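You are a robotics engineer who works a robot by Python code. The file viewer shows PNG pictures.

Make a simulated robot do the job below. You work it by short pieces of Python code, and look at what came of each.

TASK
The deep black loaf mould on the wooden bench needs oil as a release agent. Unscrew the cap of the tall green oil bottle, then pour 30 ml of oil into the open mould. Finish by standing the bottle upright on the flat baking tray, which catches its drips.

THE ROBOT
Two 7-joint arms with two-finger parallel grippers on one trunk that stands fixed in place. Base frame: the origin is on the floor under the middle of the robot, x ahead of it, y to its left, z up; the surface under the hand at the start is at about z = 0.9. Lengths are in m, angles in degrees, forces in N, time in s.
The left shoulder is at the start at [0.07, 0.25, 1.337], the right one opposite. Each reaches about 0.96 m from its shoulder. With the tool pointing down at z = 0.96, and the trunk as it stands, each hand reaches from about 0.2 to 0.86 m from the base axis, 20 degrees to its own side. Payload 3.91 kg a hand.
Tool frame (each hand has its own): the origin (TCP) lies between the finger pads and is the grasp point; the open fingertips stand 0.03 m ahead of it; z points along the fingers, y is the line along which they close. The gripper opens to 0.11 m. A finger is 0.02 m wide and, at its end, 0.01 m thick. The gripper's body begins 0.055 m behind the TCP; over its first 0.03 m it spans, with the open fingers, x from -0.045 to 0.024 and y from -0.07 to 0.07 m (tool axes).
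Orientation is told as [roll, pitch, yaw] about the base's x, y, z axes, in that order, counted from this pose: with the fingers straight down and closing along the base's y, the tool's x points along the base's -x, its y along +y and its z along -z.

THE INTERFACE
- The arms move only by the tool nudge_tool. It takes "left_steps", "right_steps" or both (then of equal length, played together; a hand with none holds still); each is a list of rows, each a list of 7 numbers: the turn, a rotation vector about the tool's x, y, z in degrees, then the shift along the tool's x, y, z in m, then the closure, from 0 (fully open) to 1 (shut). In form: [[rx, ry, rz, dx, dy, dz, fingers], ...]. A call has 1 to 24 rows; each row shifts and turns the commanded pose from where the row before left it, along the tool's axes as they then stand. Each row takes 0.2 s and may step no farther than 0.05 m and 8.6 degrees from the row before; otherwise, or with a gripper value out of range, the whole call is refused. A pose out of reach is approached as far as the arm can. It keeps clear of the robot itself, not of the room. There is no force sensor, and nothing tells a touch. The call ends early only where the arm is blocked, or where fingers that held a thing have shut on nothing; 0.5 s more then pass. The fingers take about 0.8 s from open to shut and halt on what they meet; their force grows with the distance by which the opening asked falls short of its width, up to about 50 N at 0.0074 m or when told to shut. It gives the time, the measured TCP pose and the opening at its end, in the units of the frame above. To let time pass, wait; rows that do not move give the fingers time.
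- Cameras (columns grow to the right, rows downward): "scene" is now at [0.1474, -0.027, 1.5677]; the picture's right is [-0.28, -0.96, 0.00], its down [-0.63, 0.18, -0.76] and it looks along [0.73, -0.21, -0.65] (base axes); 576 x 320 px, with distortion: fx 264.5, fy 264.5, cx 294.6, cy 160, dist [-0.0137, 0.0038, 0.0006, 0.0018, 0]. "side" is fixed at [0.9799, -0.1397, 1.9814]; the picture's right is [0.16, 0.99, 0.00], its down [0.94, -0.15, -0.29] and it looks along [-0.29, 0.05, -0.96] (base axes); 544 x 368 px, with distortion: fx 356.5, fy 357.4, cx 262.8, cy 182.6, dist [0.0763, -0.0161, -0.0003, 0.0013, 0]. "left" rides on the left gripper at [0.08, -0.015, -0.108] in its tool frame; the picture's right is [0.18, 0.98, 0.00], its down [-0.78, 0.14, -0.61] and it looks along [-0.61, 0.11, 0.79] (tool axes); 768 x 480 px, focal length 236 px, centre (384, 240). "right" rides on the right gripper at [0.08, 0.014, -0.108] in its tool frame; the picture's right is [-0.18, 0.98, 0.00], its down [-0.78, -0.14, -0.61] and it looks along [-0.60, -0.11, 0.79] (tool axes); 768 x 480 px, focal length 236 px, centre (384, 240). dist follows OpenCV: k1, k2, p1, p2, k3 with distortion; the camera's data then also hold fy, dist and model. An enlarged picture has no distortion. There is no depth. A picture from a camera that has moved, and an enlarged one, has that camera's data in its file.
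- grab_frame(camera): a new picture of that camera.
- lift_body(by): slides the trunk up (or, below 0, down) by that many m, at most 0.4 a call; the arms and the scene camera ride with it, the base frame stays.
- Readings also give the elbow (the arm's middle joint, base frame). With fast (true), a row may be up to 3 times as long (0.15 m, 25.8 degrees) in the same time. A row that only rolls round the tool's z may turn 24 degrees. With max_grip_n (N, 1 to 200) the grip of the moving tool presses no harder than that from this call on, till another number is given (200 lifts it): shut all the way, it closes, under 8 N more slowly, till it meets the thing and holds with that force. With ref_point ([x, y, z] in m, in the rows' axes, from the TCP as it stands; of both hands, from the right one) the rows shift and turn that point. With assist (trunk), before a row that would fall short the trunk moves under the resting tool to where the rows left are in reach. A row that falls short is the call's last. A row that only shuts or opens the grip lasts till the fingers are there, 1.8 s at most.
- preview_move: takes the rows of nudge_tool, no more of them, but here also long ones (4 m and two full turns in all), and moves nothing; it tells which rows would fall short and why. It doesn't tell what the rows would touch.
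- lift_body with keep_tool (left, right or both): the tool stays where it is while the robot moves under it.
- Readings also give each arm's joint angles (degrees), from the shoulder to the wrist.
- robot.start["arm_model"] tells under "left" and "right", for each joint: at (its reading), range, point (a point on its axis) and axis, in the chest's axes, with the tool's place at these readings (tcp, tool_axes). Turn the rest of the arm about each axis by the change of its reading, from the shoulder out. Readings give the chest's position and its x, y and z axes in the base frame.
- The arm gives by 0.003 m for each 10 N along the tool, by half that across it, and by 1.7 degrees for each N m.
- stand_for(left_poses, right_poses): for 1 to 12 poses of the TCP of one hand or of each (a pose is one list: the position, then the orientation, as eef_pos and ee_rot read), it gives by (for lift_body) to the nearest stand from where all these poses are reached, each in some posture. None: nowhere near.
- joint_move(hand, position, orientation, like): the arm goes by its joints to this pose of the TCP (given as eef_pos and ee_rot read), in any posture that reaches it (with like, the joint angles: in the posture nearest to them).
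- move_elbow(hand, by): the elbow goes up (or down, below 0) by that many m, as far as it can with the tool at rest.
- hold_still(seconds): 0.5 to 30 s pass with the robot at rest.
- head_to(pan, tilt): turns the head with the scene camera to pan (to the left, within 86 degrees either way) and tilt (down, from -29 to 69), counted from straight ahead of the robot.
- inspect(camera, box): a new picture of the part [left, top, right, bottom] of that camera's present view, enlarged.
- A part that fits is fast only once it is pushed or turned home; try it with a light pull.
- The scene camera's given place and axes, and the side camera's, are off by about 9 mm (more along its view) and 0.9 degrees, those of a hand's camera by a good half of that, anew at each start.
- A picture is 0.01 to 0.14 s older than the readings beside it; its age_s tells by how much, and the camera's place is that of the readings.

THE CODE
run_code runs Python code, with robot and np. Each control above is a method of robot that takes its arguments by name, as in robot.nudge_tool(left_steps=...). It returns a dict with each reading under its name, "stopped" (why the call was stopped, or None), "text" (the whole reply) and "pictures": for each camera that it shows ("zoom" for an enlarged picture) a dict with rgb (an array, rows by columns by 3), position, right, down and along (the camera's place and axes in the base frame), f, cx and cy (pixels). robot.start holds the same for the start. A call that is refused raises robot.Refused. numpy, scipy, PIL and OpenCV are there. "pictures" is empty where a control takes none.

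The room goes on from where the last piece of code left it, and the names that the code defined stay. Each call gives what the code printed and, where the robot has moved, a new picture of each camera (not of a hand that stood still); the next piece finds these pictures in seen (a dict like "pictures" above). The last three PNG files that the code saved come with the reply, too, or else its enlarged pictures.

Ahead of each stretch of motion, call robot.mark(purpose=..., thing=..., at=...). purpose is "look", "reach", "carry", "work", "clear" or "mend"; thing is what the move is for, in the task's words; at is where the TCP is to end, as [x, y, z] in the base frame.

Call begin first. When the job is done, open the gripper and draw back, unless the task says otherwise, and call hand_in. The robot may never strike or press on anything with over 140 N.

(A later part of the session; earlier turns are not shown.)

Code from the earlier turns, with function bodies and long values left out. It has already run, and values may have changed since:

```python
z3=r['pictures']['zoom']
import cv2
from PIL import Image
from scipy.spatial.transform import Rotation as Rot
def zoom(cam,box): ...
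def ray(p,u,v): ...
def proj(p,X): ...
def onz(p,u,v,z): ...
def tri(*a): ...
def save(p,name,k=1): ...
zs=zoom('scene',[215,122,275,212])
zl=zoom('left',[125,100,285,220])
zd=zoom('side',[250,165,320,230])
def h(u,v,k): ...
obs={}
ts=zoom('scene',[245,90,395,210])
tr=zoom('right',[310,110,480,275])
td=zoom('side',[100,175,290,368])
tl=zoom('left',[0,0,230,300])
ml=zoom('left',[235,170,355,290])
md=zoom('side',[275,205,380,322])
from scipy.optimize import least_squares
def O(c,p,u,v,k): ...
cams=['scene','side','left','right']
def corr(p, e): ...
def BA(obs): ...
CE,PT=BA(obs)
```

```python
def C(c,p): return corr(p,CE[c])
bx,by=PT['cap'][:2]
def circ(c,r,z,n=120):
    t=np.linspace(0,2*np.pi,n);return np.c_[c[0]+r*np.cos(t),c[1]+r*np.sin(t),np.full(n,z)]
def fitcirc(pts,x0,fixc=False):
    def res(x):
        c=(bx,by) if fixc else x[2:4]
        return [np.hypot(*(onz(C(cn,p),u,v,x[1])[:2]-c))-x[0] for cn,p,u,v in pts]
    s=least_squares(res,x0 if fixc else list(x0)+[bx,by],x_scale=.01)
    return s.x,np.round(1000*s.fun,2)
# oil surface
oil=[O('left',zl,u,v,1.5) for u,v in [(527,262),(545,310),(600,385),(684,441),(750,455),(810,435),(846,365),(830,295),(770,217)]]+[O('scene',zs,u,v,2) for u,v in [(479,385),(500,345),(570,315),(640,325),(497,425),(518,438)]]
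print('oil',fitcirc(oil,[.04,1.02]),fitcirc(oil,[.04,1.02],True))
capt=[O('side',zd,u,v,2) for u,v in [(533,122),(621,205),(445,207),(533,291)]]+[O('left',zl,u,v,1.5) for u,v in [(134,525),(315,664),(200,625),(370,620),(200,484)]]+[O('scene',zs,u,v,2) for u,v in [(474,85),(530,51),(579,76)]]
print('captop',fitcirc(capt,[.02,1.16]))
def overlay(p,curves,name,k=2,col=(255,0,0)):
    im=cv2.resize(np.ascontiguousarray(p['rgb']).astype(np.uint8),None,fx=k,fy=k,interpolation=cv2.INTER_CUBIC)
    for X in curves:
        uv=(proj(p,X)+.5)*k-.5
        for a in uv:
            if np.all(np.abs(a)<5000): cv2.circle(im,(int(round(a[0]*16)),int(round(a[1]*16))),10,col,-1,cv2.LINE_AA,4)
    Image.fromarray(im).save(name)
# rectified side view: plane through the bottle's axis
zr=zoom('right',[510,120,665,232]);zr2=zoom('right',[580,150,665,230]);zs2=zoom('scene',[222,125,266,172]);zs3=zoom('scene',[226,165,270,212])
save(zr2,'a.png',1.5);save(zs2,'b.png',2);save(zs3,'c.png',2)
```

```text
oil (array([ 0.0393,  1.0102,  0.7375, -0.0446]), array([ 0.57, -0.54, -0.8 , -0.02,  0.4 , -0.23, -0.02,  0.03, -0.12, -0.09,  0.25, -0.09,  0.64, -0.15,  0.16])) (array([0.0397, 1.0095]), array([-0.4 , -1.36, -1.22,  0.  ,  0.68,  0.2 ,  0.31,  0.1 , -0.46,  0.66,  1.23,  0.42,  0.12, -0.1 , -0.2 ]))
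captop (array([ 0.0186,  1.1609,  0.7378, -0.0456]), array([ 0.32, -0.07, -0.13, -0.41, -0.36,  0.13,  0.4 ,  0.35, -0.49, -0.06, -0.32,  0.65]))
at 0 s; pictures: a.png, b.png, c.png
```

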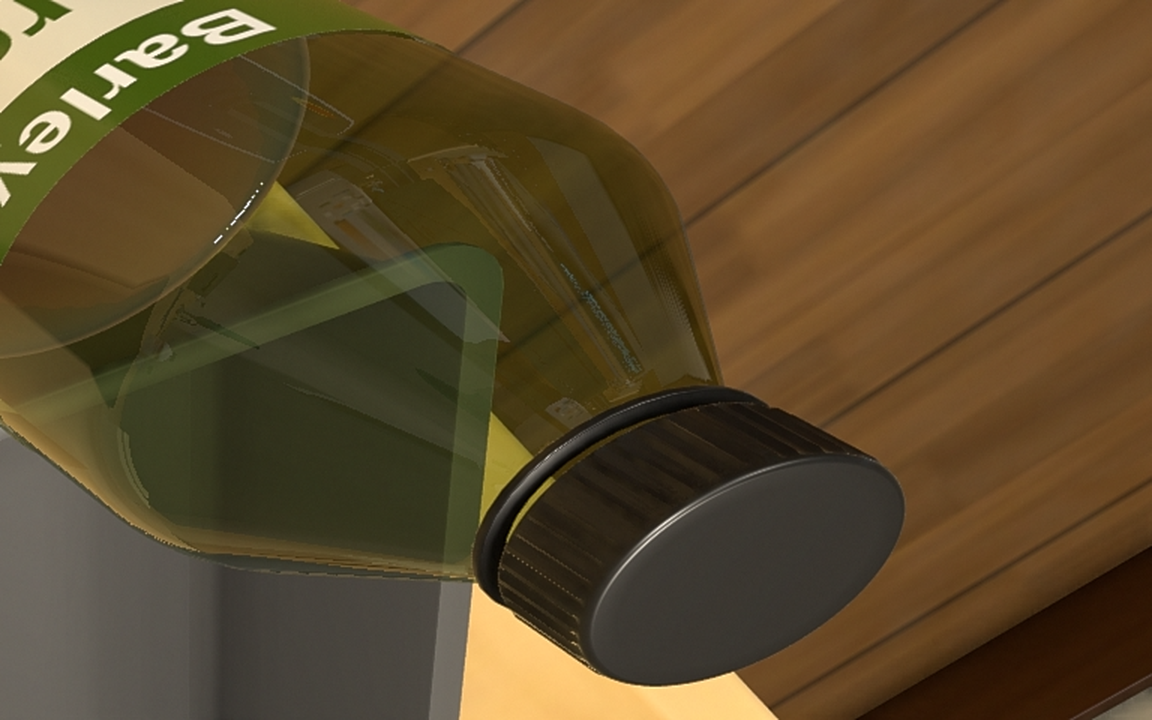

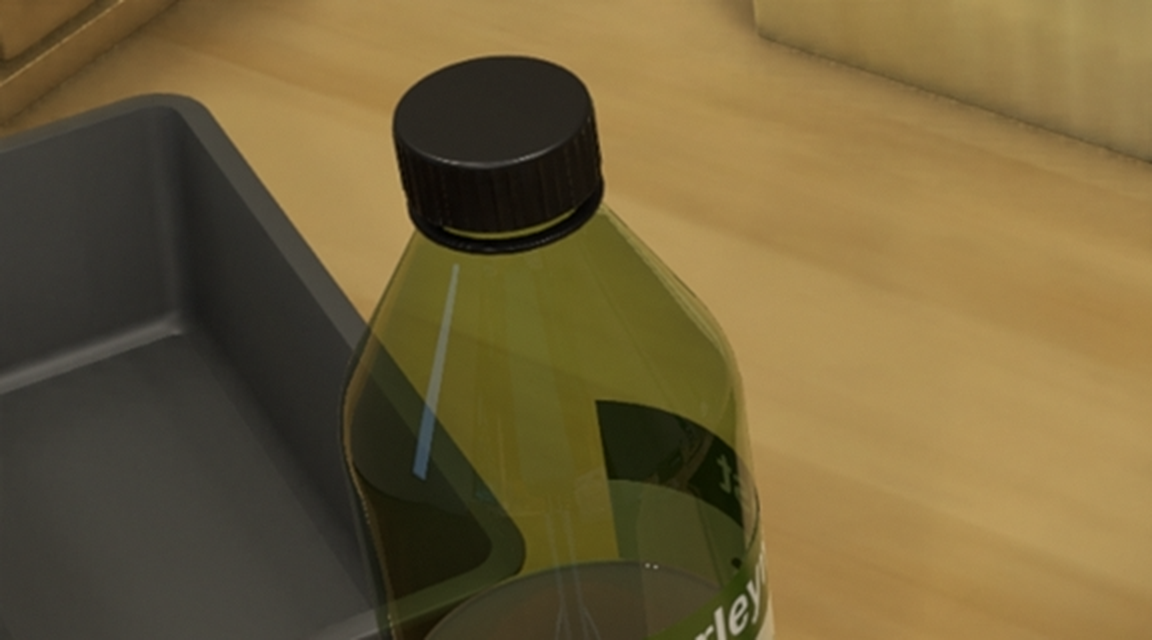

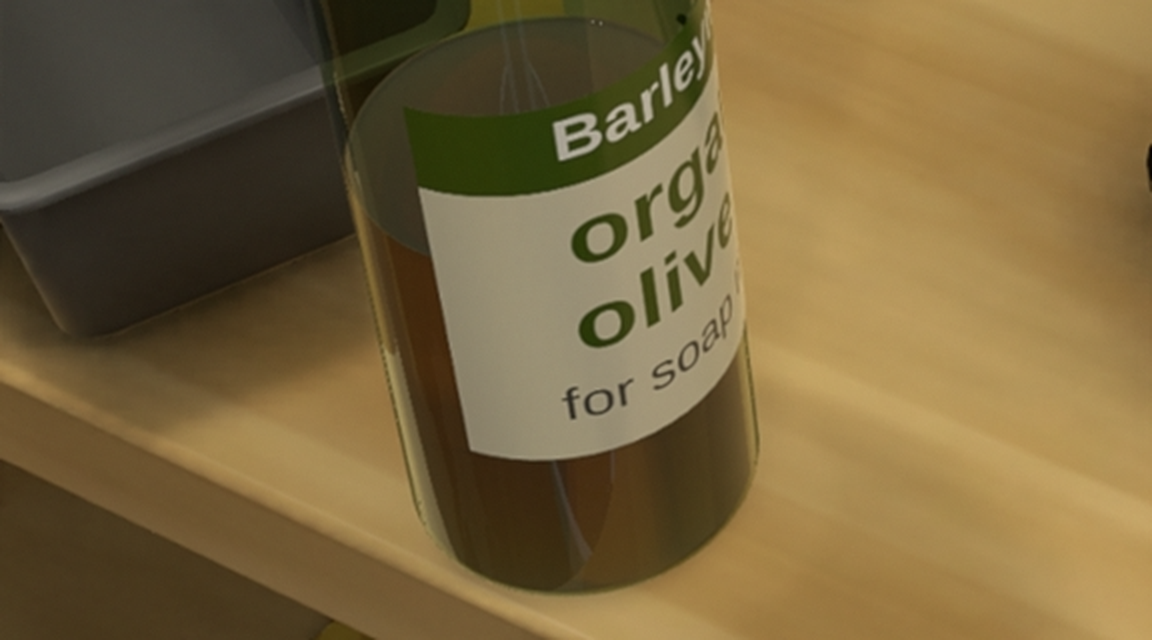

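```python
bx,by=0.7376,-0.0453
sil=[O('right',zr2,u,v,1.5) for u,v in [(350,3),(450,48),(520,82),(580,113),(625,140),(660,175),(682,220),(700,290),(721,380),(470,583),(350,576),(220,563),(170,545),(110,507),(10,428)]]
sil+=[O('scene',zs2,u,v,2) for u,v in [(415,232),(390,285),(360,345),(344,390),(340,440),(352,530),(368,630),(606,205),(660,262),(715,322),(738,365),(748,420),(758,500)]]
sil+=[O('scene',zs3,u,v,2) for u,v in [(340,150),(380,350),(412,500),(435,548),(500,585),(580,594),(680,567),(740,510),(760,450),(745,300),(722,100)]]
sil+=[O('left',zl,u,v,1.5) for u,v in [(440,596),(560,598),(620,588),(670,560),(780,470),(900,372),(970,310),(991,240),(960,140),(890,85),(810,70),(700,103),(440,212),(350,250),(300,290),(275,350),(262,435)]]
Z=np.arange(0.896,1.15,0.004)
for cn in ('right','scene','left'):
    rr=np.array([[np.hypot(*(onz(C(c,p),u,v,z)[:2]-(bx,by))) for z in Z] for c,p,u,v in sil if c==cn])
    print(cn,[(round(Z[r.argmin()],3).item(),round(1000*r.min(),1).item()) for r in rr])
    print([(round(z,3).item(),round(1000*a,1).item()) for z,a in zip(Z,rr.min(0))])
# cap lower edge and ring
for nm,pts in dict(capbot=[O('scene',zs2,500,233,2),O('right',zr2,620,435,1.5),O('right',zr2,540,500,1.5)],ringlow=[O('scene',zs2,500,255,2),O('right',zr2,600,415,1.5)]).items():
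    for c,p,u,v in pts:
        zz=np.arange(1.12,1.17,.0002);rr=np.array([np.hypot(*(onz(C(c,p),u,v,z)[:2]-(bx,by))) for z in zz])
        print(nm,zz[rr<.0188].max())
P0=robot.start['pictures']
sc,sd_,lf,rt=[C(c,P0[c]) for c in cams]
print('edge',onz(sd_,0,32,.9),onz(sd_,528,367,.9),onz(sc,85,133,.9),onz(sc,478,319,.9))
print('jug rim',tri((sc,388,198),(rt,342,45)),'bottom',tri((sc,378,229),(rt,354,55)))
print('jug handle',tri((sc,384,178),(rt,337,118),(sd_,141,168)))
print('shelf',[onz(sd_,0,218,z) for z in (1.4,1.5)],[onz(sd_,185,367,z) for z in (1.4,1.5)])
print('block',onz(sc,158,43,1.17),onz(sc,192,137,.9))
```

```text
right [(1.036, 41.6), (1.06, 41.5), (1.072, 41.0), (1.084, 40.5), (1.096, 39.6), (1.104, 37.5), (1.112, 33.6), (1.124, 27.1), (1.136, 18.6), (1.136, 19.0), (1.12, 27.5), (1.104, 36.9), (1.096, 39.3), (1.08, 40.4), (1.052, 40.5)]
[(0.896, 136.5), (0.9, 133.0), (0.904, 129.4), (0.908, 125.9), (0.912, 122.4), (0.916, 118.8), (0.92, 115.3), (0.924, 111.9), (0.928, 108.4), (0.932, 104.9), (0.936, 101.5), (0.94, 98.1), (0.944, 94.7), (0.948, 91.4), (0.952, 88.0), (0.956, 84.8), (0.96, 81.5), (0.964, 78.3), (0.968, 75.2), (0.972, 72.1), (0.976, 69.1), (0.98, 66.1), (0.984, 63.2), (0.988, 60.5), (0.992, 57.8), (0.996, 55.3), (1.0, 52.9), (1.004, 50.7), (1.008, 48.6), (1.012, 46.8), (1.016, 45.2), (1.02, 43.9), (1.024, 42.8), (1.028, 42.1), (1.032, 41.7), (1.036, 41.6), (1.04, 41.9), (1.044, 41.1), (1.048, 40.6), (1.052, 40.5), (1.056, 40.8), (1.06, 41.5), (1.064, 41.8), (1.068, 41.4), (1.072, 41.0), (1.076, 40.8), (1.08, 40.4), (1.084, 40.5), (1.088, 40.2), (1.092, 39.5), (1.096, 38.2), (1.1, 36.4), (1.104, 34.8), (1.108, 32.0), (1.112, 29.7), (1.116, 28.0), (1.12, 26.7), (1.124, 23.3), (1.128, 20.6), (1.132, 19.0), (1.136, 18.6), (1.14, 19.7), (1.144, 21.9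), (1.148, 25.0)]
scene [(1.136, 18.2), (1.124, 24.9), (1.112, 32.8), (1.1, 37.7), (1.088, 40.6), (1.064, 42.1), (1.04, 43.3), (1.136, 18.7), (1.12, 27.6), (1.104, 36.8), (1.092, 40.3), (1.076, 41.0), (1.056, 41.0), (1.02, 40.8), (0.956, 41.7), (0.904, 42.0), (0.896, 40.3), (0.896, 36.5), (0.896, 34.7), (0.896, 35.8), (0.896, 37.4), (0.896, 40.1), (0.952, 41.0), (1.012, 41.3)]
[(0.896, 34.7), (0.9, 38.0), (0.904, 40.5), (0.908, 41.1), (0.912, 42.0), (0.916, 43.2), (0.92, 44.3), (0.924, 45.5), (0.928, 46.0), (0.932, 44.4), (0.936, 43.1), (0.94, 42.0), (0.944, 41.3), (0.948, 41.0), (0.952, 41.0), (0.956, 41.3), (0.96, 41.9), (0.964, 42.4), (0.968, 43.3), (0.972, 44.5), (0.976, 46.0), (0.98, 47.7), (0.984, 49.7), (0.988, 49.5), (0.992, 47.3), (0.996, 45.4), (1.0, 43.8), (1.004, 42.5), (1.008, 41.7), (1.012, 41.3), (1.016, 40.9), (1.02, 40.8), (1.024, 41.2), (1.028, 42.0), (1.032, 43.3), (1.036, 43.4), (1.04, 43.3), (1.044, 43.2), (1.048, 42.0), (1.052, 41.2), (1.056, 41.0), (1.06, 41.3), (1.064, 42.1), (1.068, 42.1), (1.072, 41.6), (1.076, 41.0), (1.08, 41.1), (1.084, 41.1), (1.088, 40.6), (1.092, 39.7), (1.096, 38.3), (1.1, 36.3), (1.104, 34.4), (1.108, 32.1), (1.112, 29.7), (1.116, 27.5), (1.12, 25.7), (1.124, 24.7), (1.128, 21.4), (1.132, 19.1), (1.136, 18.2), (1.14, 19.0), (1.144, 21.3), (1.148, 24.6)]
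left [(1.136, 19.5), (1.116, 32.9), (1.104, 38.6), (1.088, 40.7), (1.032, 41.2), (0.956, 42.0), (0.896, 41.4), (0.896, 38.2), (0.896, 40.1), (0.896, 39.4), (0.896, 39.9), (0.948, 41.8), (1.06, 40.4), (1.088, 40.0), (1.108, 37.0), (1.12, 29.7), (1.136, 18.5)]
[(0.896, 38.2), (0.9, 39.6), (0.904, 40.8), (0.908, 41.4), (0.912, 42.2), (0.916, 42.8), (0.92, 43.4), (0.924, 44.1), (0.928, 44.0), (0.932, 43.2), (0.936, 42.7), (0.94, 42.2), (0.944, 41.9), (0.948, 41.8), (0.952, 41.8), (0.956, 42.0), (0.96, 42.0), (0.964, 42.2), (0.968, 42.6), (0.972, 43.1), (0.976, 43.7), (0.98, 44.5), (0.984, 45.4), (0.988, 46.5), (0.992, 47.6), (0.996, 48.9), (1.0, 48.7), (1.004, 47.1), (1.008, 45.7), (1.012, 44.4), (1.016, 43.4), (1.02, 42.5), (1.024, 41.9), (1.028, 41.4), (1.032, 41.2), (1.036, 41.3), (1.04, 41.5), (1.044, 42.0), (1.048, 41.9), (1.052, 41.2), (1.056, 40.6), (1.06, 40.4), (1.064, 40.4), (1.068, 40.7), (1.072, 41.3), (1.076, 41.9), (1.08, 41.0), (1.084, 40.3), (1.088, 40.0), (1.092, 39.6), (1.096, 38.4), (1.1, 36.6), (1.104, 34.3), (1.108, 32.5), (1.112, 31.0), (1.116, 29.0), (1.12, 25.8), (1.124, 23.0), (1.128, 20.7), (1.132, 19.1), (1.136, 18.5), (1.14, 18.8), (1.144, 20.1), (1.148, 22.2)]
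capbot 1.1457999999999973
capbot 1.1445999999999974
capbot 1.1451999999999973
ringlow 1.1405999999999978
ringlow 1.139799999999998
edge [-0.0315 -0.8921  0.9   ] [1.2633 0.5283 0.9   ] [1.3141 0.5828 0.9   ] [ 0.2434 -0.4817  0.9   ]
jug rim (array([ 0.5089, -0.3776,  1.0507]), [0.002053002562604608, 0.002053002562604585]) bottom (array([ 0.5152, -0.3823,  0.9084]), [0.001204293265251387, 0.0012042932652511903])
jug handle (array([ 0.5893, -0.4162,  1.0306]), [0.002644693977123556, 0.005817933274978743, 0.0039261013008749296])
shelf [array([ 0.7918, -0.5342,  1.4   ]), array([ 0.8234, -0.467 ,  1.5   ])] [array([ 1.0576, -0.2657,  1.4   ]), array([ 1.0436, -0.2445,  1.5   ])]
block [1.5595 0.2201 1.17  ] [1.1484 0.1325 0.9   ]
at 0 s; pictures: none, as the robot has not moved
```

```python
R0=np.diag([-1.,1,-1])
def Rof(e): return Rot.from_euler('xyz',e,degrees=True).as_matrix()@R0
def eul(R): return Rot.from_matrix(R@R0).as_euler('xyz',degrees=True)
def rv(ax,deg): ax=np.array(ax,float);return Rot.from_rotvec(ax/np.linalg.norm(ax)*np.radians(deg)).as_matrix()
def pose(r,hd): return np.array(r[hd+'_eef_pos']),Rof(r[hd+'_ee_rot'])
def sideR(head,pitch):
    z=np.array([np.cos(np.radians(pitch)),0,-np.sin(np.radians(pitch))]);y=np.array([0,-1.,0]);x=np.cross(y,z)
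    return rv([0,0,1],head)@np.stack([x,y,z],1)
def rows(start,poses,g):
    p,R=start;out=[]
    g=np.broadcast_to(g,len(poses))
    for (q,S),gi in zip(poses,g):
        out.append([*map(float,np.degrees(Rot.from_matrix(R.T@S).as_rotvec())),*map(float,R.T@(q-p)),float(gi)]);p,R=q,S
    return out
def lim(rw):
    a=np.array(rw);return len(a),np.linalg.norm(a[:,:3],axis=1).max().round(2),np.linalg.norm(a[:,3:6],axis=1).max().round(4)
AM=robot.start['arm_model']
def fk(hd,q,chest=None):
    m=AM[hd];chest=np.array(robot.start['chest position'] if chest is None else chest);CA=np.array(robot.start['chest axes']).T
    R=np.eye(3);t=np.zeros(3);pts=[]
    for i in range(7):
        P=np.array(m['point'][i]);pts.append(R@P+t)
        Q=rv(m['axis'][i],q[i]-m['at'][i]);t=t+R@(P-Q@P);R=R@Q
    return chest+CA@(R@np.array(m['tcp'])+t),CA@R@np.array(m['tool_axes']).T,chest+np.array(pts)@CA.T
def ik(hd,p,R,q0,ez=None,chest=None):
    rg=np.array(AM[hd]['range']);q0=np.array(q0,float)
    def res(q):
        a,B,pts=fk(hd,q,chest)
        r=[*(a-p)*1000,*np.degrees(Rot.from_matrix(B.T@R).as_rotvec())*3,*(q-q0)*0.01]
        if ez is not None:r.append((pts[3][2]-ez)*100)
        return r
    s=least_squares(res,np.clip(q0,rg[:,0]+.01,rg[:,1]-.01),bounds=(rg[:,0],rg[:,1]))
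    return s.x,np.linalg.norm(s.fun[:6])
last=robot.start
for hd in('left','right'): print(fk(hd,last[hd+'_joint angles'])[0],fk(hd,last[hd+'_joint angles'])[2][3])
def ease(n,a=0.2):
    t=(np.arange(n)+.5)/n;v=np.minimum(1,np.minimum(t,1-t)/a);return np.cumsum(v)/v.sum()
def bez(P,t):
    P=[np.array(p,float) for p in P]
    while len(P)>1:P=[a*(1-t)+b*t for a,b in zip(P[:-1],P[1:])]
    return P[0]
HEAD,PIT,ZG=20,15,1.04
Rg=sideR(HEAD,PIT);pg=np.array([bx,by,ZG])-0.004*Rg[:,2]
pre=pg-0.10*Rg[:,2]
p0,Rs=pose(last,'right')
for sgn in (1,-1):
    path=[]
    for t in ease(28,.12):
        R=rv([0,0,1],HEAD*t)@rv([0,1,0],-(90-PIT)*t)@R0@rv([0,0,1],sgn*180*t)
        path.append((bez([p0,[0.6,-0.15,1.25],pre],t),R))
    rw=rows((p0,Rs),path,0);print(lim(rw),np.abs(path[-1][1]-Rg).max())
    q=last['right_joint angles']
    for i,(p,R) in enumerate(path):
        q,e=ik('right',p,R,q)
        if i%4==3:print(q.round(),round(e,2),fk('right',q)[2][3])
    r=robot.preview_move(right_steps=rows((p0,Rs),path[1::2],0));print(r)
```

```text
[0.6446 0.1986 1.2985] [0.3956 0.4661 1.4243]
[ 0.6024 -0.3455  1.3032] [ 0.3353 -0.55    1.3367]
(28, np.float64(7.68), np.float64(0.0159)) 1.1829179713786696e-16
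[  86.   50.  -63.   98.  -94.  109. -119.] 0.0 [ 0.3389 -0.5466  1.3274]
[  82.   49.  -62.  108. -104.  100.  -85.] 0.0 [ 0.3451 -0.5394  1.3056]
[  75.   46.  -61.  115. -118.   92.  -52.] 0.0 [ 0.3512 -0.5271  1.2696]
[  64.   43.  -59.  120. -137.   85.  -22.] 0.0 [ 0.3496 -0.509   1.2133]
[  50.   38.  -55.  120. -157.   75.    5.] 0.0 [ 0.3277 -0.4828  1.1368]
[  17.   10.  -19.  115. -164.   60.  -12.] 21.06 [ 0.2049 -0.3103  0.9639]
[   7.  -23.    2.  111. -164.   50.  -38.] 4.4 [ 0.1325 -0.0941  0.9725]
{'stopped': None, 'text': 'right hand would fall short: row 11, 12, 13, 14 (row 11: joint 5 at its end (1 is at the shoulder); short by 0.005 m and 2.0 degrees; another posture of the arm reaches the last pose; with assist the robot looks for a place from which the rows are in reach)', 'right hand would fall short': 'row 11, 12, 13, 14 (row 11: joint 5 at its end (1 is at the shoulder); short by 0.005 m and 2.0 degrees; another posture of the arm reaches the last pose; with assist the robot looks for a place from which the rows are in reach)', 'pictures': {}}
(28, np.float64(8.65), np.float64(0.0159)) 1.1829179713786696e-16
[  87.   50.  -64.   98.  -94.  109. -153.] 0.0 [ 0.3384 -0.5471  1.3289]
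[ 116.   51. -107.  109.  -90.   76. -172.] 6.99 [ 0.3129 -0.548   1.448 ]
[ 141.   31. -147.  119. -105.   38. -172.] 19.12 [ 0.3036 -0.4487  1.5936]
[ 134.   27. -147.  121. -138.   38. -172.] 14.25 [ 0.3429 -0.4218  1.5735]
[ 124.   20. -147.  121. -164.   51. -172.] 33.31 [ 0.395  -0.3747  1.5342]
[ 115.    5. -147.  117. -164.   72. -172.] 102.01 [ 0.4384 -0.2766  1.491 ]
[ 109.    0. -147.  112. -164.   82. -172.] 148.2 [ 0.4537 -0.2406  1.4507]
{'stopped': None, 'text': 'right hand would fall short: row 4, 5, 6, 7, 8, 9, 10, 11, 12, 13, 14 (row 4: joint 7 at its end (1 is at the shoulder); short by 0.008 m and 4.0 degrees; another posture of the arm reaches the last pose; with assist the robot looks for a place from which the rows are in reach)', 'right hand would fall short': 'row 4, 5, 6, 7, 8, 9, 10, 11, 12, 13, 14 (row 4: joint 7 at its end (1 is at the shoulder); short by 0.008 m and 4.0 degrees; another posture of the arm reaches the last pose; with assist the robot looks for a place from which the rows are in reach)', 'pictures': {}}
at 0 s; pictures: scene, side
```

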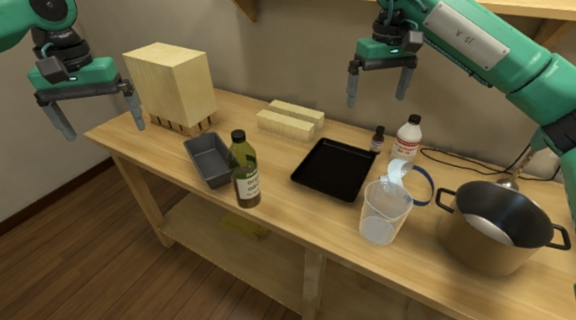

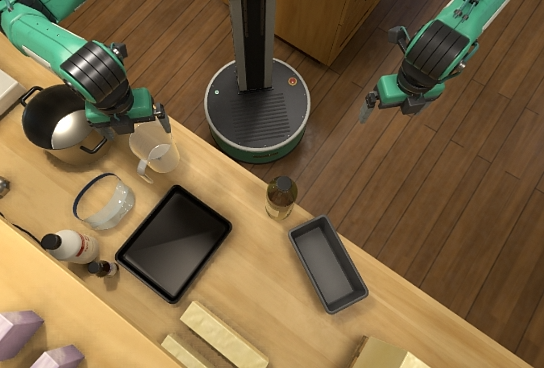

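```python
Mc=np.mean([PT[k] for k in 'ABCD'],0);Md=(PT['C']+PT['D']-PT['A']-PT['B'])/2;Md[2]=0;print(Mc,np.linalg.norm(Md),np.degrees(np.arctan2(Md[1],Md[0])));Md/=np.linalg.norm(Md)
def keyposes(HEAD,PIT,ZG,PH,flip=False):
    F=rv([0,0,1],180) if flip else np.eye(3)
    Rg=sideR(HEAD,PIT)@F;pg=np.array([bx,by,ZG])
    mouth=Rg.T@(np.array([bx,by,1.159])-pg)
    ax=rv([0,0,1],PH)@[1,0,0]
    Rp=rv(ax,-85)@sideR(PH,PIT)@F
    m=Mc-0.03*Md;m[2]=1.035
    return dict(pre=(pg-.1*Rg[:,2],Rg),grasp=(pg,Rg),pour=(m-Rp@mouth,Rp),place=(np.array([.8,-.35,ZG]),sideR(-20,PIT)@F))
for HEAD,PIT,PH in[(20,15,10),(0,15,0)]:
  for flip in (False,True):
    print(HEAD,PIT,PH,flip)
    for k,(p,R) in keyposes(HEAD,PIT,1.045,PH,flip).items():
        out=[]
        for ez in(1.25,1.15):
            best=min([ik('right',p,R,[70,40,-70,80,j5,-50,j7],ez) for j5 in(0,) for j7 in(-120,0,120)],key=lambda a:a[1])
            out.append(f"{best[0].round()} {best[1]:.1f} {fk('right',best[0])[2][3].round(2)}")
        print('  ',k,p.round(2),*out)
```

```text
[0.9261 0.0548 0.9672] 0.240421214733076 16.319670775582402
20 15 10 False
   pre [ 0.65 -0.08  1.07] [  76.   37. -107.  111.  -15.  -56.  -76.] 0.0 [ 0.39 -0.48  1.25] [ 54.  39. -81. 111. -14. -51. -98.] 0.0 [ 0.34 -0.48  1.15]
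   grasp [ 0.74 -0.05  1.04] [  77.   27. -109.   91.  -15.  -47.  -71.] 0.0 [ 0.43 -0.41  1.25] [ 59.  29. -82.  91. -13. -42. -96.] 0.0 [ 0.38 -0.42  1.15]
   pour [ 0.92 -0.07  1.03] [  78.   -8. -147.   31.    6.  -47. -123.] 0.3 [ 0.45 -0.19  1.24] [  62.   -1.  -77.   31.  -46.  -40. -149.] 0.0 [ 0.42 -0.22  1.15]
   place [ 0.8  -0.35  1.04] [  75.   42. -103.   82.   -5.  -60.  -70.] 0.0 [ 0.37 -0.5   1.25] [ 53.  40. -68.  82. -14. -57. -91.] 0.0 [ 0.33 -0.5   1.15]
20 15 10 True
   pre [ 0.65 -0.08  1.07] [  76.   37. -107.  111.  -15.  -56.  104.] 0.0 [ 0.39 -0.48  1.25] [ 55.  39. -81. 111. -14. -51.  82.] 0.0 [ 0.34 -0.48  1.15]
   grasp [ 0.74 -0.05  1.04] [  77.   27. -109.   91.  -15.  -47.  109.] 0.0 [ 0.43 -0.41  1.25] [ 59.  29. -82.  91. -13. -42.  84.] 0.0 [ 0.38 -0.42  1.15]
   pour [ 0.92 -0.07  1.03] [  78.   -8. -147.   31.    6.  -47.   57.] 0.3 [ 0.45 -0.19  1.24] [ 62.  -1. -77.  31. -46. -40.  31.] 0.0 [ 0.42 -0.22  1.15]
   place [ 0.8  -0.35  1.04] [  75.   42. -103.   82.   -5.  -60.  110.] 0.0 [ 0.37 -0.5   1.25] [ 53.  40. -68.  82. -14. -57.  89.] 0.0 [ 0.33 -0.5   1.15]
0 15 0 False
   pre [ 0.64 -0.05  1.07] [  78.   23. -110.  107.   -5.  -84.  -71.] 0.0 [ 0.43 -0.39  1.25] [ 60.  26. -88. 107. -15. -81. -89.] 0.0 [ 0.39 -0.41  1.15]
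   grasp [ 0.74 -0.05  1.04] [  78.   19. -111.   89.   -4.  -70.  -69.] 0.0 [ 0.44 -0.36  1.25] [ 60.  22. -86.  89. -14. -67. -88.] 0.0 [ 0.4  -0.38  1.15]
   pour [ 0.9  -0.07  1.03] [  78.  -10. -147.   33.   18.  -57. -130.] 0.2 [ 0.45 -0.17  1.24] [  62.   -2.  -80.   33.  -37.  -53. -154.] 0.0 [ 0.42 -0.21  1.15]
   place [ 0.8  -0.35  1.04] [  75.   42. -103.   82.   -5.  -60.  -70.] 0.0 [ 0.37 -0.5   1.25] [ 53.  40. -68.  82. -14. -57. -91.] 0.0 [ 0.33 -0.5   1.15]
0 15 0 True
   pre [ 0.64 -0.05  1.07] [  78.   23. -110.  107.   -5.  -84.  109.] 0.0 [ 0.43 -0.39  1.25] [ 60.  26. -88. 107. -15. -81.  91.] 0.0 [ 0.39 -0.41  1.15]
   grasp [ 0.74 -0.05  1.04] [  78.   19. -111.   89.   -4.  -70.  111.] 0.0 [ 0.44 -0.36  1.25] [ 60.  22. -86.  89. -14. -67.  92.] 0.0 [ 0.4  -0.38  1.15]
   pour [ 0.9  -0.07  1.03] [  78.  -10. -147.   33.   18.  -57.   50.] 0.2 [ 0.45 -0.17  1.24] [ 62.  -2. -80.  33. -37. -53.  26.] 0.0 [ 0.42 -0.21  1.15]
   place [ 0.8  -0.35  1.04] [  75.   42. -103.   82.   -5.  -60.  110.] 0.0 [ 0.37 -0.5   1.25] [ 53.  40. -68.  82. -14. -57.  89.] 0.0 [ 0.33 -0.5   1.15]
at 0 s; pictures: none, as the robot has not moved
```

```python
HEAD,PIT,ZG=20,15,1.04
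Rg=sideR(HEAD,PIT);pg=np.array([bx,by,ZG])-0.004*Rg[:,2]
pre=pg-0.11*Rg[:,2]+[0,0,0.02]
qpre,e=ik('right',pre,Rg,[76,37,-107,111,-15,-56,-76],1.27);print(pre,qpre,e)
q0=np.array(last['right_joint angles'])
for t in np.linspace(0,1,16):
    p,R,pts=fk('right',q0+(qpre-q0)*t)
    tips=[p+R@[0,s*.065,.03] for s in(-1,0,1)]
    print(round(t,2),p,pts[5],pts[3],'bottle',round(min(np.hypot(a[0]-bx,a[1]-by) for a in tips),3),'lowtip',round(min(a[2] for a in tips),3))
pc=np.array([bx,by,1.176])
ql,e=ik('left',pc,R0,last['left_joint angles']);print(ql,e,fk('left',ql)[2][3])
ql,e=ik('left',pc,R0,last['left_joint angles'],1.33);print(ql,e,fk('left',ql)[2][3])
for P in([.7376,-.0453,.93],[.68,-.12,.93],[.72,-.08,.93]):
    print(robot.stand_for(left_poses=[[*P,0,0,0]])['text'],ik('left',np.array(P),R0,ql))
```

```text
[ 0.6341 -0.083   1.0895] [  79.4173   38.5301 -109.5589  114.5038  -13.6283  -57.9486  -75.819 ] 0.00014725169942487483
0.0 [ 0.6024 -0.3455  1.3032] [ 0.6018 -0.3455  1.4932] [ 0.3353 -0.55    1.3367] bottle 0.271 lowtip 1.273
0.07 [ 0.6132 -0.2949  1.2813] [ 0.6046 -0.3248  1.4687] [ 0.3399 -0.5458  1.3328] bottle 0.218 lowtip 1.241
0.13 [ 0.6181 -0.244   1.2643] [ 0.6055 -0.3049  1.4438] [ 0.3444 -0.5415  1.3289] bottle 0.172 lowtip 1.215
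0.2 [ 0.6185 -0.195   1.2522] [ 0.6044 -0.2859  1.4185] [ 0.3487 -0.5373  1.3248] bottle 0.137 lowtip 1.195
0.27 [ 0.6162 -0.1498  1.2448] [ 0.6014 -0.2678  1.393 ] [ 0.3529 -0.533   1.3206] bottle 0.116 lowtip 1.181
0.33 [ 0.6131 -0.1098  1.241 ] [ 0.5966 -0.2507  1.3675] [ 0.3569 -0.5286  1.3163] bottle 0.107 lowtip 1.173
0.4 [ 0.611  -0.076   1.2396] [ 0.59   -0.2347  1.342 ] [ 0.3607 -0.5243  1.3119] bottle 0.104 lowtip 1.171
0.47 [ 0.611  -0.0491  1.2387] [ 0.5816 -0.2198  1.3167] [ 0.3644 -0.5199  1.3075] bottle 0.101 lowtip 1.172
0.53 [ 0.6138 -0.0293  1.2363] [ 0.5715 -0.206   1.2919] [ 0.3679 -0.5155  1.303 ] bottle 0.094 lowtip 1.175
0.6 [ 0.6194 -0.0169  1.2306] [ 0.5599 -0.1936  1.2675] [ 0.3713 -0.5111  1.2984] bottle 0.082 lowtip 1.178
0.67 [ 0.6268 -0.0117  1.2201] [ 0.5467 -0.1823  1.2438] [ 0.3744 -0.5066  1.2938] bottle 0.066 lowtip 1.177
0.73 [ 0.6347 -0.0134  1.2039] [ 0.532  -0.1724  1.2208] [ 0.3775 -0.5022  1.2891] bottle 0.047 lowtip 1.171
0.8 [ 0.6413 -0.0218  1.1817] [ 0.5161 -0.1638  1.1987] [ 0.3803 -0.4978  1.2844] bottle 0.03 lowtip 1.158
0.87 [ 0.6445 -0.0366  1.1541] [ 0.499  -0.1564  1.1776] [ 0.383  -0.4933  1.2796] bottle 0.035 lowtip 1.138
0.93 [ 0.6426 -0.0572  1.1226] [ 0.4808 -0.1504  1.1575] [ 0.3855 -0.4888  1.2748] bottle 0.064 lowtip 1.112
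1.0 [ 0.6341 -0.083   1.0895] [ 0.4617 -0.1458  1.1387] [ 0.3879 -0.4844  1.27  ] bottle 0.081 lowtip 1.082
[ 94.3254  -3.1573 -94.5552  43.2528  96.4471 -89.8703  46.2278] 0.00407491755397758 [0.4673 0.2081 1.3645]
[ 88.64    -3.4354 -79.8351  43.2533  81.5712 -96.0026  46.1216] 0.004859454797548304 [0.4681 0.2064 1.3302]
by: -0.2 (array([ 71.225 , -11.2388, -86.1738,  24.1804,  75.4551, -76.3207,  36.5469]), np.float64(0.0034821585781327383))
by: -0.2 (array([ 69.8937, -12.6969, -88.2374,  35.5596,  73.3539, -77.754 ,  49.745 ]), np.float64(0.0008166227727050957))
by: -0.2 (array([ 70.8639, -13.7034, -86.7909,  25.0723,  74.9153, -76.5131,  40.0386]), np.float64(0.0031072763568200518))
at 0 s; pictures: scene, side
```

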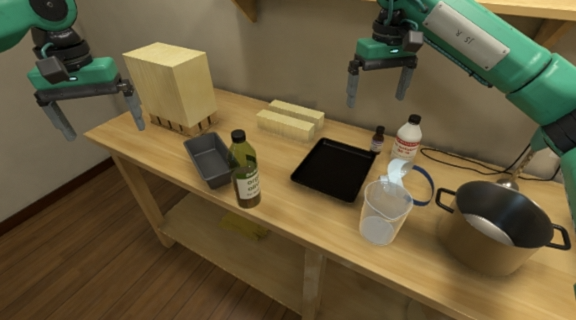

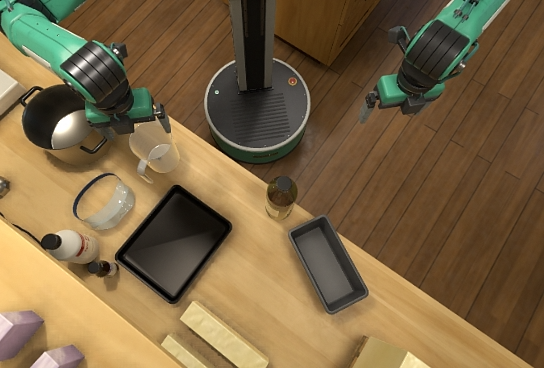

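```python
def clear(pre,Rp,ez=1.27):
    q,e=ik('right',pre,Rp,[76,37,-107,111,-15,-56,-76],ez);m=9;mj=9
    for t in np.linspace(0,1,40):
        p,R,pts=fk('right',q0+(q-q0)*t)
        for s in(-1,-.5,0,.5,1):
            a=p+R@[0,s*.065,.03];m=min(m,np.linalg.norm([a[0]-bx,a[1]-by,max(0,a[2]-1.16)]))
        for u in np.linspace(0,1,10):
            for a in (pts[3]+(pts[5]-pts[3])*u,pts[5]+(p-pts[5])*u):
                mj=min(mj,np.hypot(max(0,np.hypot(a[0]-.51,a[1]+.38)-.065),max(0,a[2]-1.055)))
    return q.round(1),round(e,2),round(m,3),round(mj,3)
for P,hd in[([.60,-.095,1.09],20),([.60,-.095,1.09],10),([.59,-.10,1.09],15),([.605,-.11,1.08],10)]:
    print(P,hd,clear(np.array(P),sideR(hd,PIT)))
pl,Rl=pose(last,'left')
for P in([.7376,-.0453,.93],[.68,-.12,.93],[.64,-.16,.93]):
    print(robot.preview_move(left_steps=rows((pl,Rl),[(np.array([P[0],P[1],1.1]),R0),(np.array(P),R0)],0))['text'])
```

```text
[0.6, -0.095, 1.09] 20 (array([  79.1,   41.4, -111.1,  120.3,  -15.6,  -61.3,  -75.7]), np.float64(0.0), np.float64(0.061), np.float64(0.152))
[0.6, -0.095, 1.09] 10 (array([  79.8,   36.5, -112.2,  120.2,  -11.4,  -75.1,  -73.3]), np.float64(0.0), np.float64(0.056), np.float64(0.162))
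[0.59, -0.1, 1.09] 15 (array([  79.4,   40. , -112.3,  122.1,  -14.3,  -69.2,  -74.5]), np.float64(0.0), np.float64(0.067), np.float64(0.159))
[0.605, -0.11, 1.08] 10 (array([  79.7,   38.2, -113.4,  119.3,  -13.1,  -72.9,  -72. ]), np.float64(0.0), np.float64(0.051), np.float64(0.153))
every row is in reach
every row is in reach
every row is in reach
at 0 s; pictures: scene, side
```

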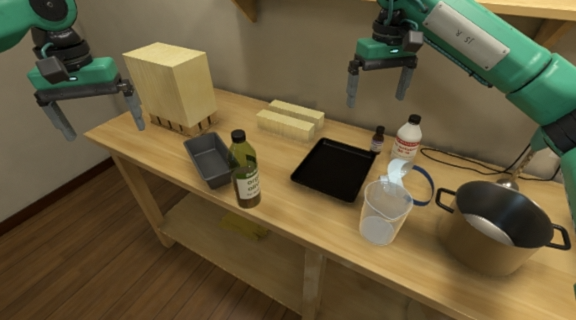

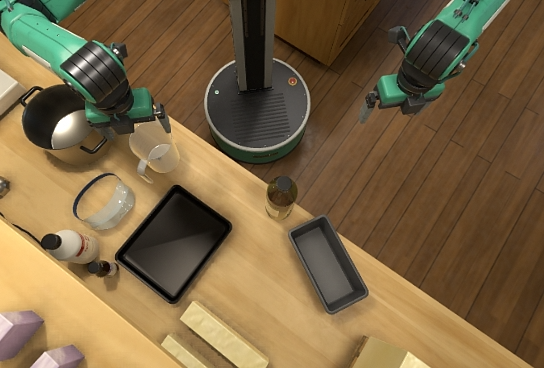

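```python
pre=np.array([.585,-.101,1.095]);c=clear(pre,Rg);print(c)
robot.mark(purpose='reach',thing='tall green oil bottle',at=pg.tolist())
last=robot.joint_move(hand='right',position=pre.tolist(),orientation=eul(Rg).tolist(),like=c[0].tolist())
print(last['text'])
```

```text
(array([  78.8,   43.1, -111. ,  123.2,  -15.9,  -62.6,  -76.5]), np.float64(0.0), np.float64(0.075), np.float64(0.157))
clock: 5.0
left_eef_pos: [0.6496, 0.1989, 1.295]
left_ee_rot: [0.0, 0.1, 0.1]
left_gripper_width: 0.11
left_joint angles: [105.2, 35.5, -90.5, 84.7, 101.5, -99.3, 50.2]
left_elbow: [0.3999, 0.4647, 1.4233]
right_eef_pos: [0.586, -0.1011, 1.0937]
right_ee_rot: [0.4, 75.1, -159.4]
right_gripper_width: 0.1101
right_joint angles: [76.6, 43.9, -108.5, 124.0, -16.4, -62.5, -78.6]
right_elbow: [0.3594, -0.5125, 1.2585]
trunk travel left (down, up): [-0.772, 0.168]
chest position: [0.0055, 0.0006, 1.3358]
chest axes: [[1.0, 0.0, -0.0041], [0.0, 1.0, 0.0], [0.0041, 0.0, 1.0]]
head pan, tilt: [-16.1, 40.6]
at 5 s; pictures: scene, right, side
```

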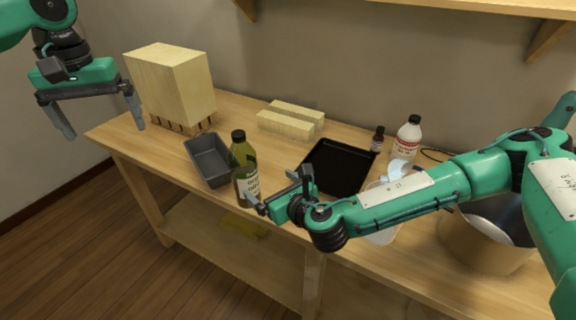

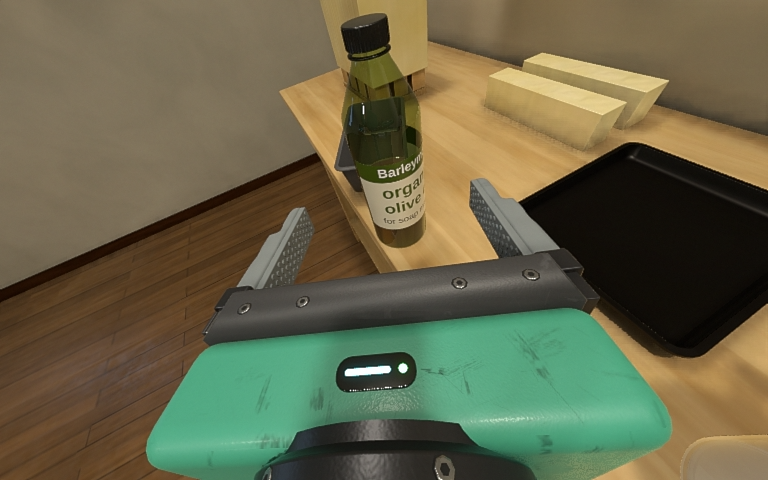

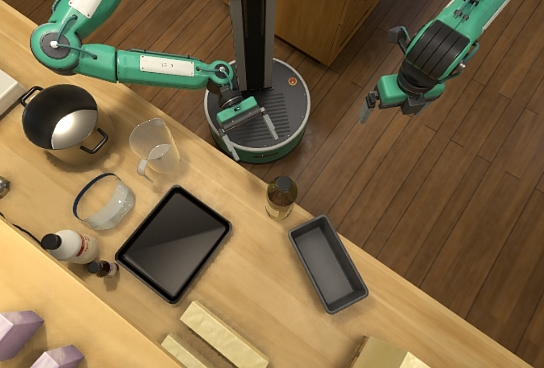

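```python
r1=zoom('right',[305,5,445,125]);save(r1,'a.png',1.5)
r2=zoom('right',[320,120,460,255]);save(r2,'b.png',1.5)
r3=zoom('right',[475,40,685,170]);save(r3,'c.png',1.5)
for p,ns in((r1,['cap']),(r2,['L1','L2','L3']),(r3,['S1','S2','S3','S1b','S4'])):
    for n in ns: print(n,(proj(C('right',p),PT[n])+.5)*1.5-.5)
```

```text
cap [[504.0634  91.8172]]
L1 [[392.5619 217.6553]]
L2 [[417.3253 299.9869]]
L3 [[491.4871 542.0656]]
S1 [[697.4065 419.1266]]
S2 [[829.1931 351.5178]]
S3 [[ 76.7064 210.3677]]
S1b [[591.1302 612.9543]]
S4 [[938.3446 294.8164]]
at 5 s; pictures: a.png, b.png, c.png
```

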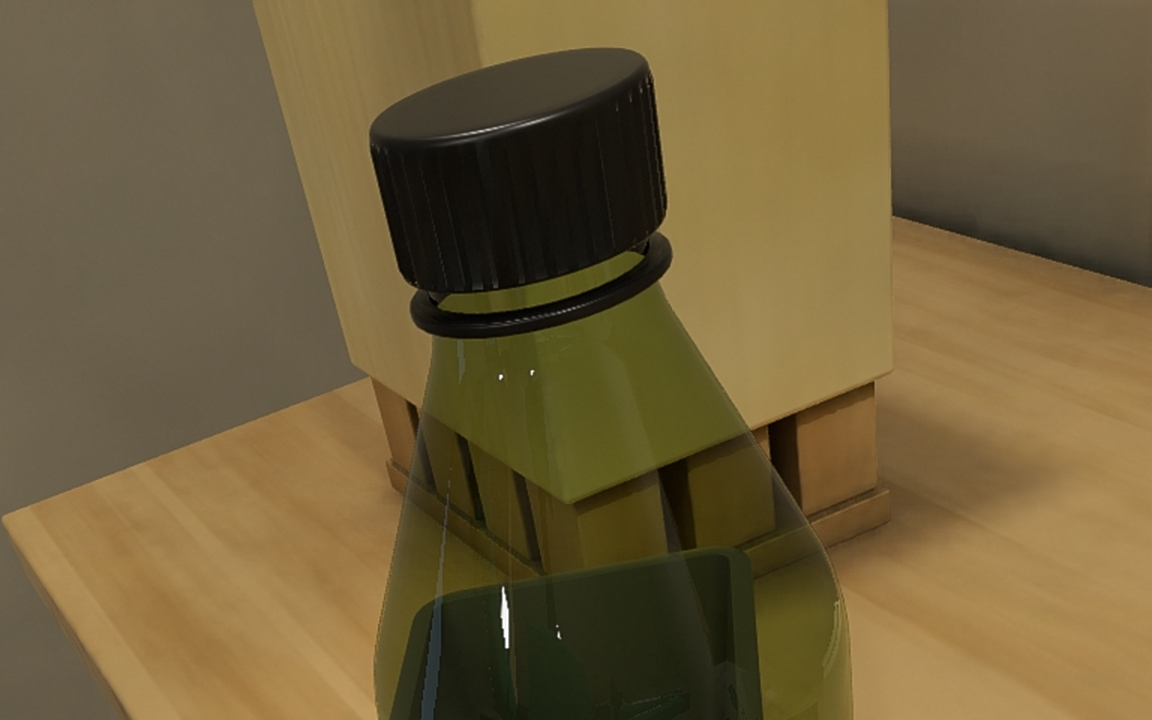

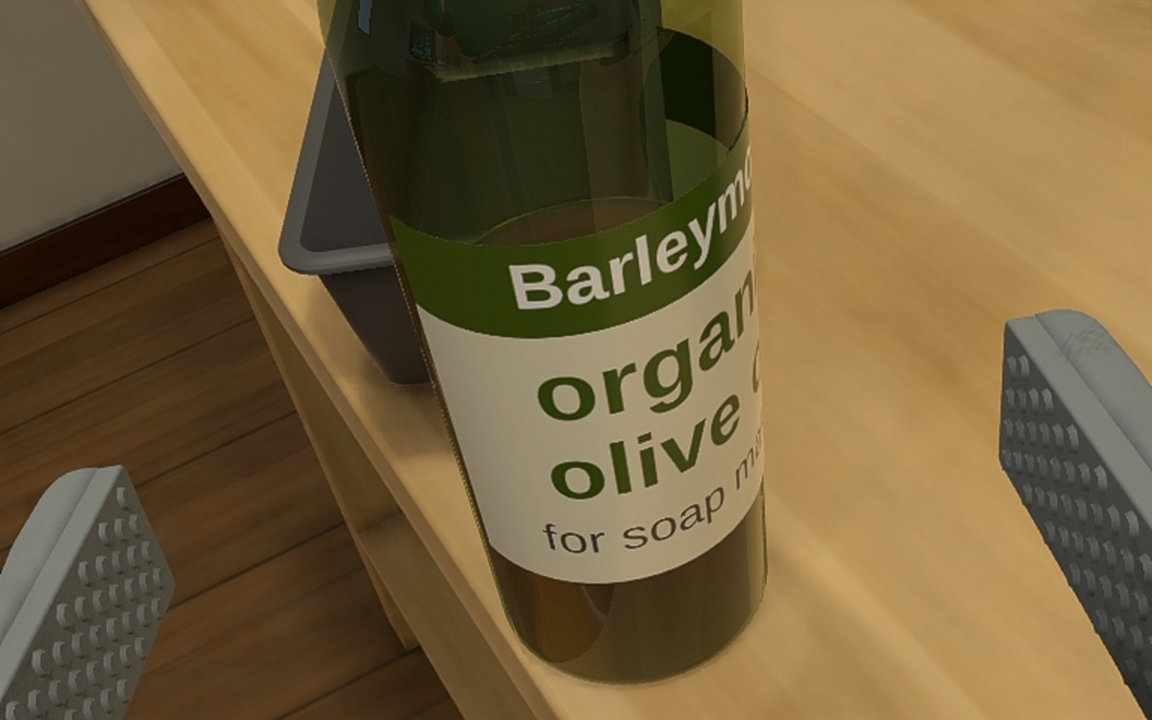

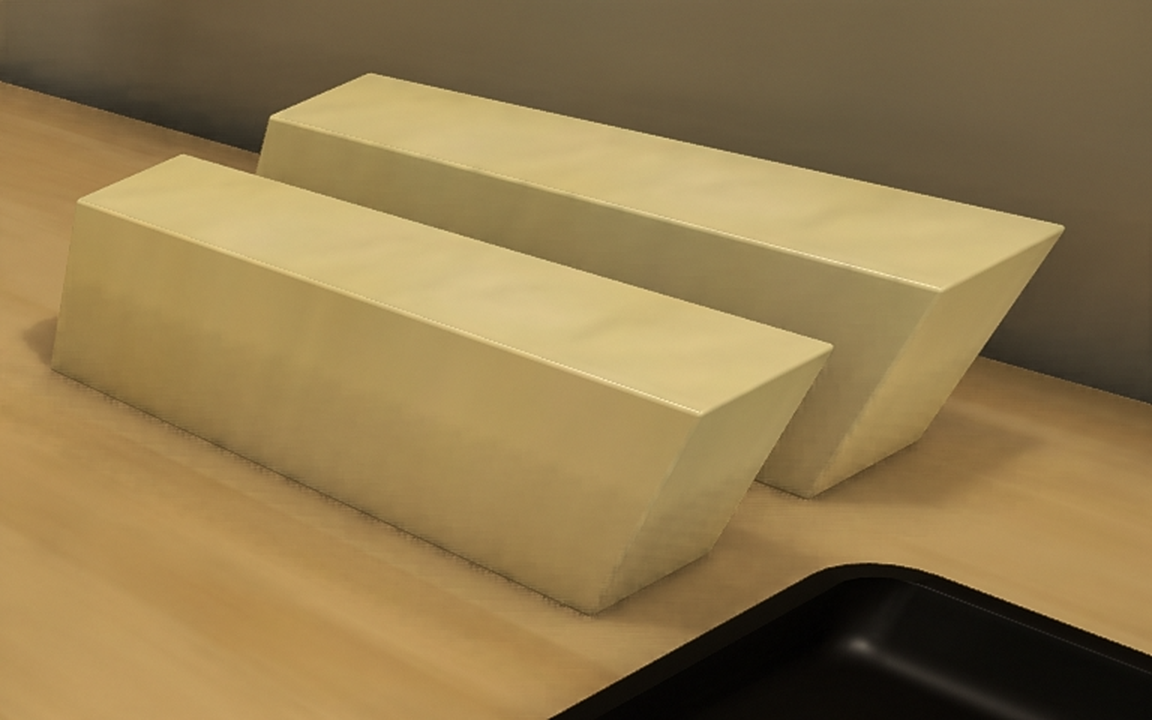

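```python
obs['cap'].append(O('right',r1,509,92,1.5))
obs['L1'].append(O('right',r2,390,215,1.5));obs['L2'].append(O('right',r2,416,302,1.5));obs['L3'].append(O('right',r2,490,545,1.5))
obs['B'].append(O('right',r2,291,268,1.5))
for n,uv in dict(S1=(701,415),S2=(832,346),S3=(79,201),S1b=(594,614),S4=(941,291)).items():obs[n].append(O('right',r3,*uv,1.5))
CE,PT=BA(obs)
print('oil',fitcirc(oil+[O('right',r2,u,v,1.5) for u,v in[(475,239),(520,214),(590,198),(660,203)]],[.04,1.02]))
print('captop',fitcirc(capt+[O('right',r1,u,v,1.5) for u,v in[(370,133),(650,68),(500,62)]],[.02,1.16]))
```

```text
cap [ 0.7375 -0.0461  1.1603] [0.0018 0.0007 0.0021] [0.3, 0.2, 0.4, 0.3, 0.0]
A [ 0.8276 -0.0369  0.9668] [0.0025 0.001  0.003 ] [1.6, 0.9, 2.1, 0.9]
B [0.7952 0.0786 0.967 ] [0.0023 0.0014 0.0028] [0.6, 1.3, 1.0, 3.0, 0.8]
C [1.0259 0.1462 0.9654] [0.0036 0.0019 0.0034] [3.3, 1.4, 1.8, 2.7]
D [1.0579 0.0313 0.967 ] [0.0037 0.0016 0.0035] [1.3, 1.1, 1.7]
T1 [ 0.619  -0.3472  0.9255] [0.002  0.0011 0.0033] [2.6, 0.8, 3.3, 2.5]
T2 [ 0.775  -0.1951  0.9182] [0.0026 0.001  0.0037] [0.2, 0.3, 0.8]
T3 [ 0.9657 -0.3868  0.9155] [0.0033 0.0014 0.0036] [2.1, 1.1, 1.1, 2.2]
T4 [ 0.8076 -0.5408  0.9187] [0.0031 0.0022 0.0045] [1.0, 0.5, 1.4]
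S1 [ 0.9673 -0.3244  0.9634] [0.0029 0.0007 0.0028] [1.8, 1.1, 0.6, 0.7, 0.3]
S2 [ 1.0039 -0.3615  0.9642] [0.0031 0.001  0.0029] [0.6, 0.4, 0.5, 0.2]
S3 [ 1.1434 -0.1475  0.9645] [0.0036 0.001  0.0029] [0.2, 1.0, 0.3]
S1b [ 0.9675 -0.3247  0.8992] [0.003  0.0007 0.0032] [0.6, 0.4, 1.3, 0.9, 0.5]
S4 [ 1.0357 -0.3938  0.9643] [0.0032 0.0011 0.003 ] [0.7, 0.4, 0.5, 0.1]
lav [ 0.8413 -0.5565  1.0144] [0.0027 0.0016 0.003 ] [1.3, 0.5, 0.5]
L1 [ 0.7056 -0.0194  1.0539] [0.0018 0.0008 0.0023] [0.7, 0.5, 0.2]
L2 [ 0.7051 -0.0196  1.0323] [0.0018 0.0008 0.0024] [0.1, 0.2, 0.1]
L3 [ 0.7045 -0.0193  0.9513] [0.0018 0.0008 0.0027] [0.2, 0.4, 0.2]
[[-0.8548  4.9967 13.0612  0.0834  0.1512  0.3373]
 [-3.5287 -3.5761  0.2959  0.1701  0.4122 -0.117 ]
 [ 2.0782 -1.9943  2.7615  0.0602  0.1996 -0.1179]
 [-1.3565  2.8515 -4.1173  0.1493  0.0094  0.1454]]
oil (array([ 0.0393,  1.0102,  0.7373, -0.0445]), array([ 0.65, -0.46, -0.71,  0.05,  0.45, -0.2 , -0.01,  0.03, -0.13, -0.07,  0.44,  0.19,  0.79, -0.25,  0.05,  0.01,  0.3 , -0.26, -0.87]))
captop (array([ 0.0188,  1.1604,  0.738 , -0.0461]), array([ 0.21, -0.15, -0.48, -0.73, -0.27,  0.04,  0.54,  0.  , -0.67,  0.08, -0.18,  0.18,  0.44,  0.8 ,  0.17]))
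at 5 s; pictures: none, as the robot has not moved
```

```python
bx,by=0.7375,-0.0456
pg=np.array([bx,by,ZG])-0.004*Rg[:,2]
def slerp(A,B,t): return A@Rot.from_rotvec(Rot.from_matrix(A.T@B).as_rotvec()*t).as_matrix()
def downR(yaw): return rv([0,0,1],yaw)@R0
pr,Rr=pose(last,'right');pl,Rl=pose(last,'left')
tt=np.r_[ease(15,.35),np.ones(9)]
rp=[(pr+(pg-pr)*t,slerp(Rr,Rg,t)) for t in tt]
gr=[0]*15+[.05,.12,.18,.23,.27,.31,.36,.5,1]
ab=np.array([bx,by,1.225])
lp=[(bez([pl,[bx-.01,by+.03,1.29],ab],t),downR(-186*t)) for t in ease(24,.08)]
RW=rows((pr,Rr),rp,gr);LW=rows((pl,Rl),lp,np.linspace(0,.42,24))
print(lim(RW),lim(LW))
pv=robot.preview_move(left_steps=LW,right_steps=RW);print(pv['text'])
if pv['text'].startswith('every row'):
    robot.mark(purpose='reach',thing='tall green oil bottle and its cap',at=pg.tolist())
    last=robot.nudge_tool(left_steps=LW,right_steps=RW);print(last['text']);print(pg,eul(Rg))
```

```text
(24, np.float64(0.03), np.float64(0.017)) (24, np.float64(8.42), np.float64(0.0194))
every row is in reach
clock: 11.0
left_eef_pos: [0.7353, -0.046, 1.2268]
left_ee_rot: [-0.2, -0.1, 174.1]
left_gripper_width: 0.0633
left_joint angles: [95.9, -2.7, -86.5, 44.4, 91.5, -96.4, -138.7]
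left_elbow: [0.4661, 0.2085, 1.3736]
right_eef_pos: [0.7322, -0.0472, 1.0422]
right_ee_rot: [-0.9, 74.8, -161.2]
right_gripper_width: 0.0791
right_joint angles: [74.7, 28.4, -105.6, 93.1, -14.9, -47.5, -74.1]
right_elbow: [0.4174, -0.4236, 1.237]
left joints allow a turn about the tool's z of: [30.0, -310.0]
right joints allow a turn about the tool's z of: [250.0, -140.0]
trunk travel left (down, up): [-0.772, 0.168]
chest position: [0.0062, -0.0007, 1.3354]
chest axes: [[1.0, 0.0, -0.0045], [0.0, 1.0, 0.0005], [0.0045, -0.0005, 1.0]]
head pan, tilt: [-16.1, 40.6]
[ 0.7339 -0.0469  1.041 ] [   0.   75. -160.]
at 11 s; pictures: scene, right, left, side
```

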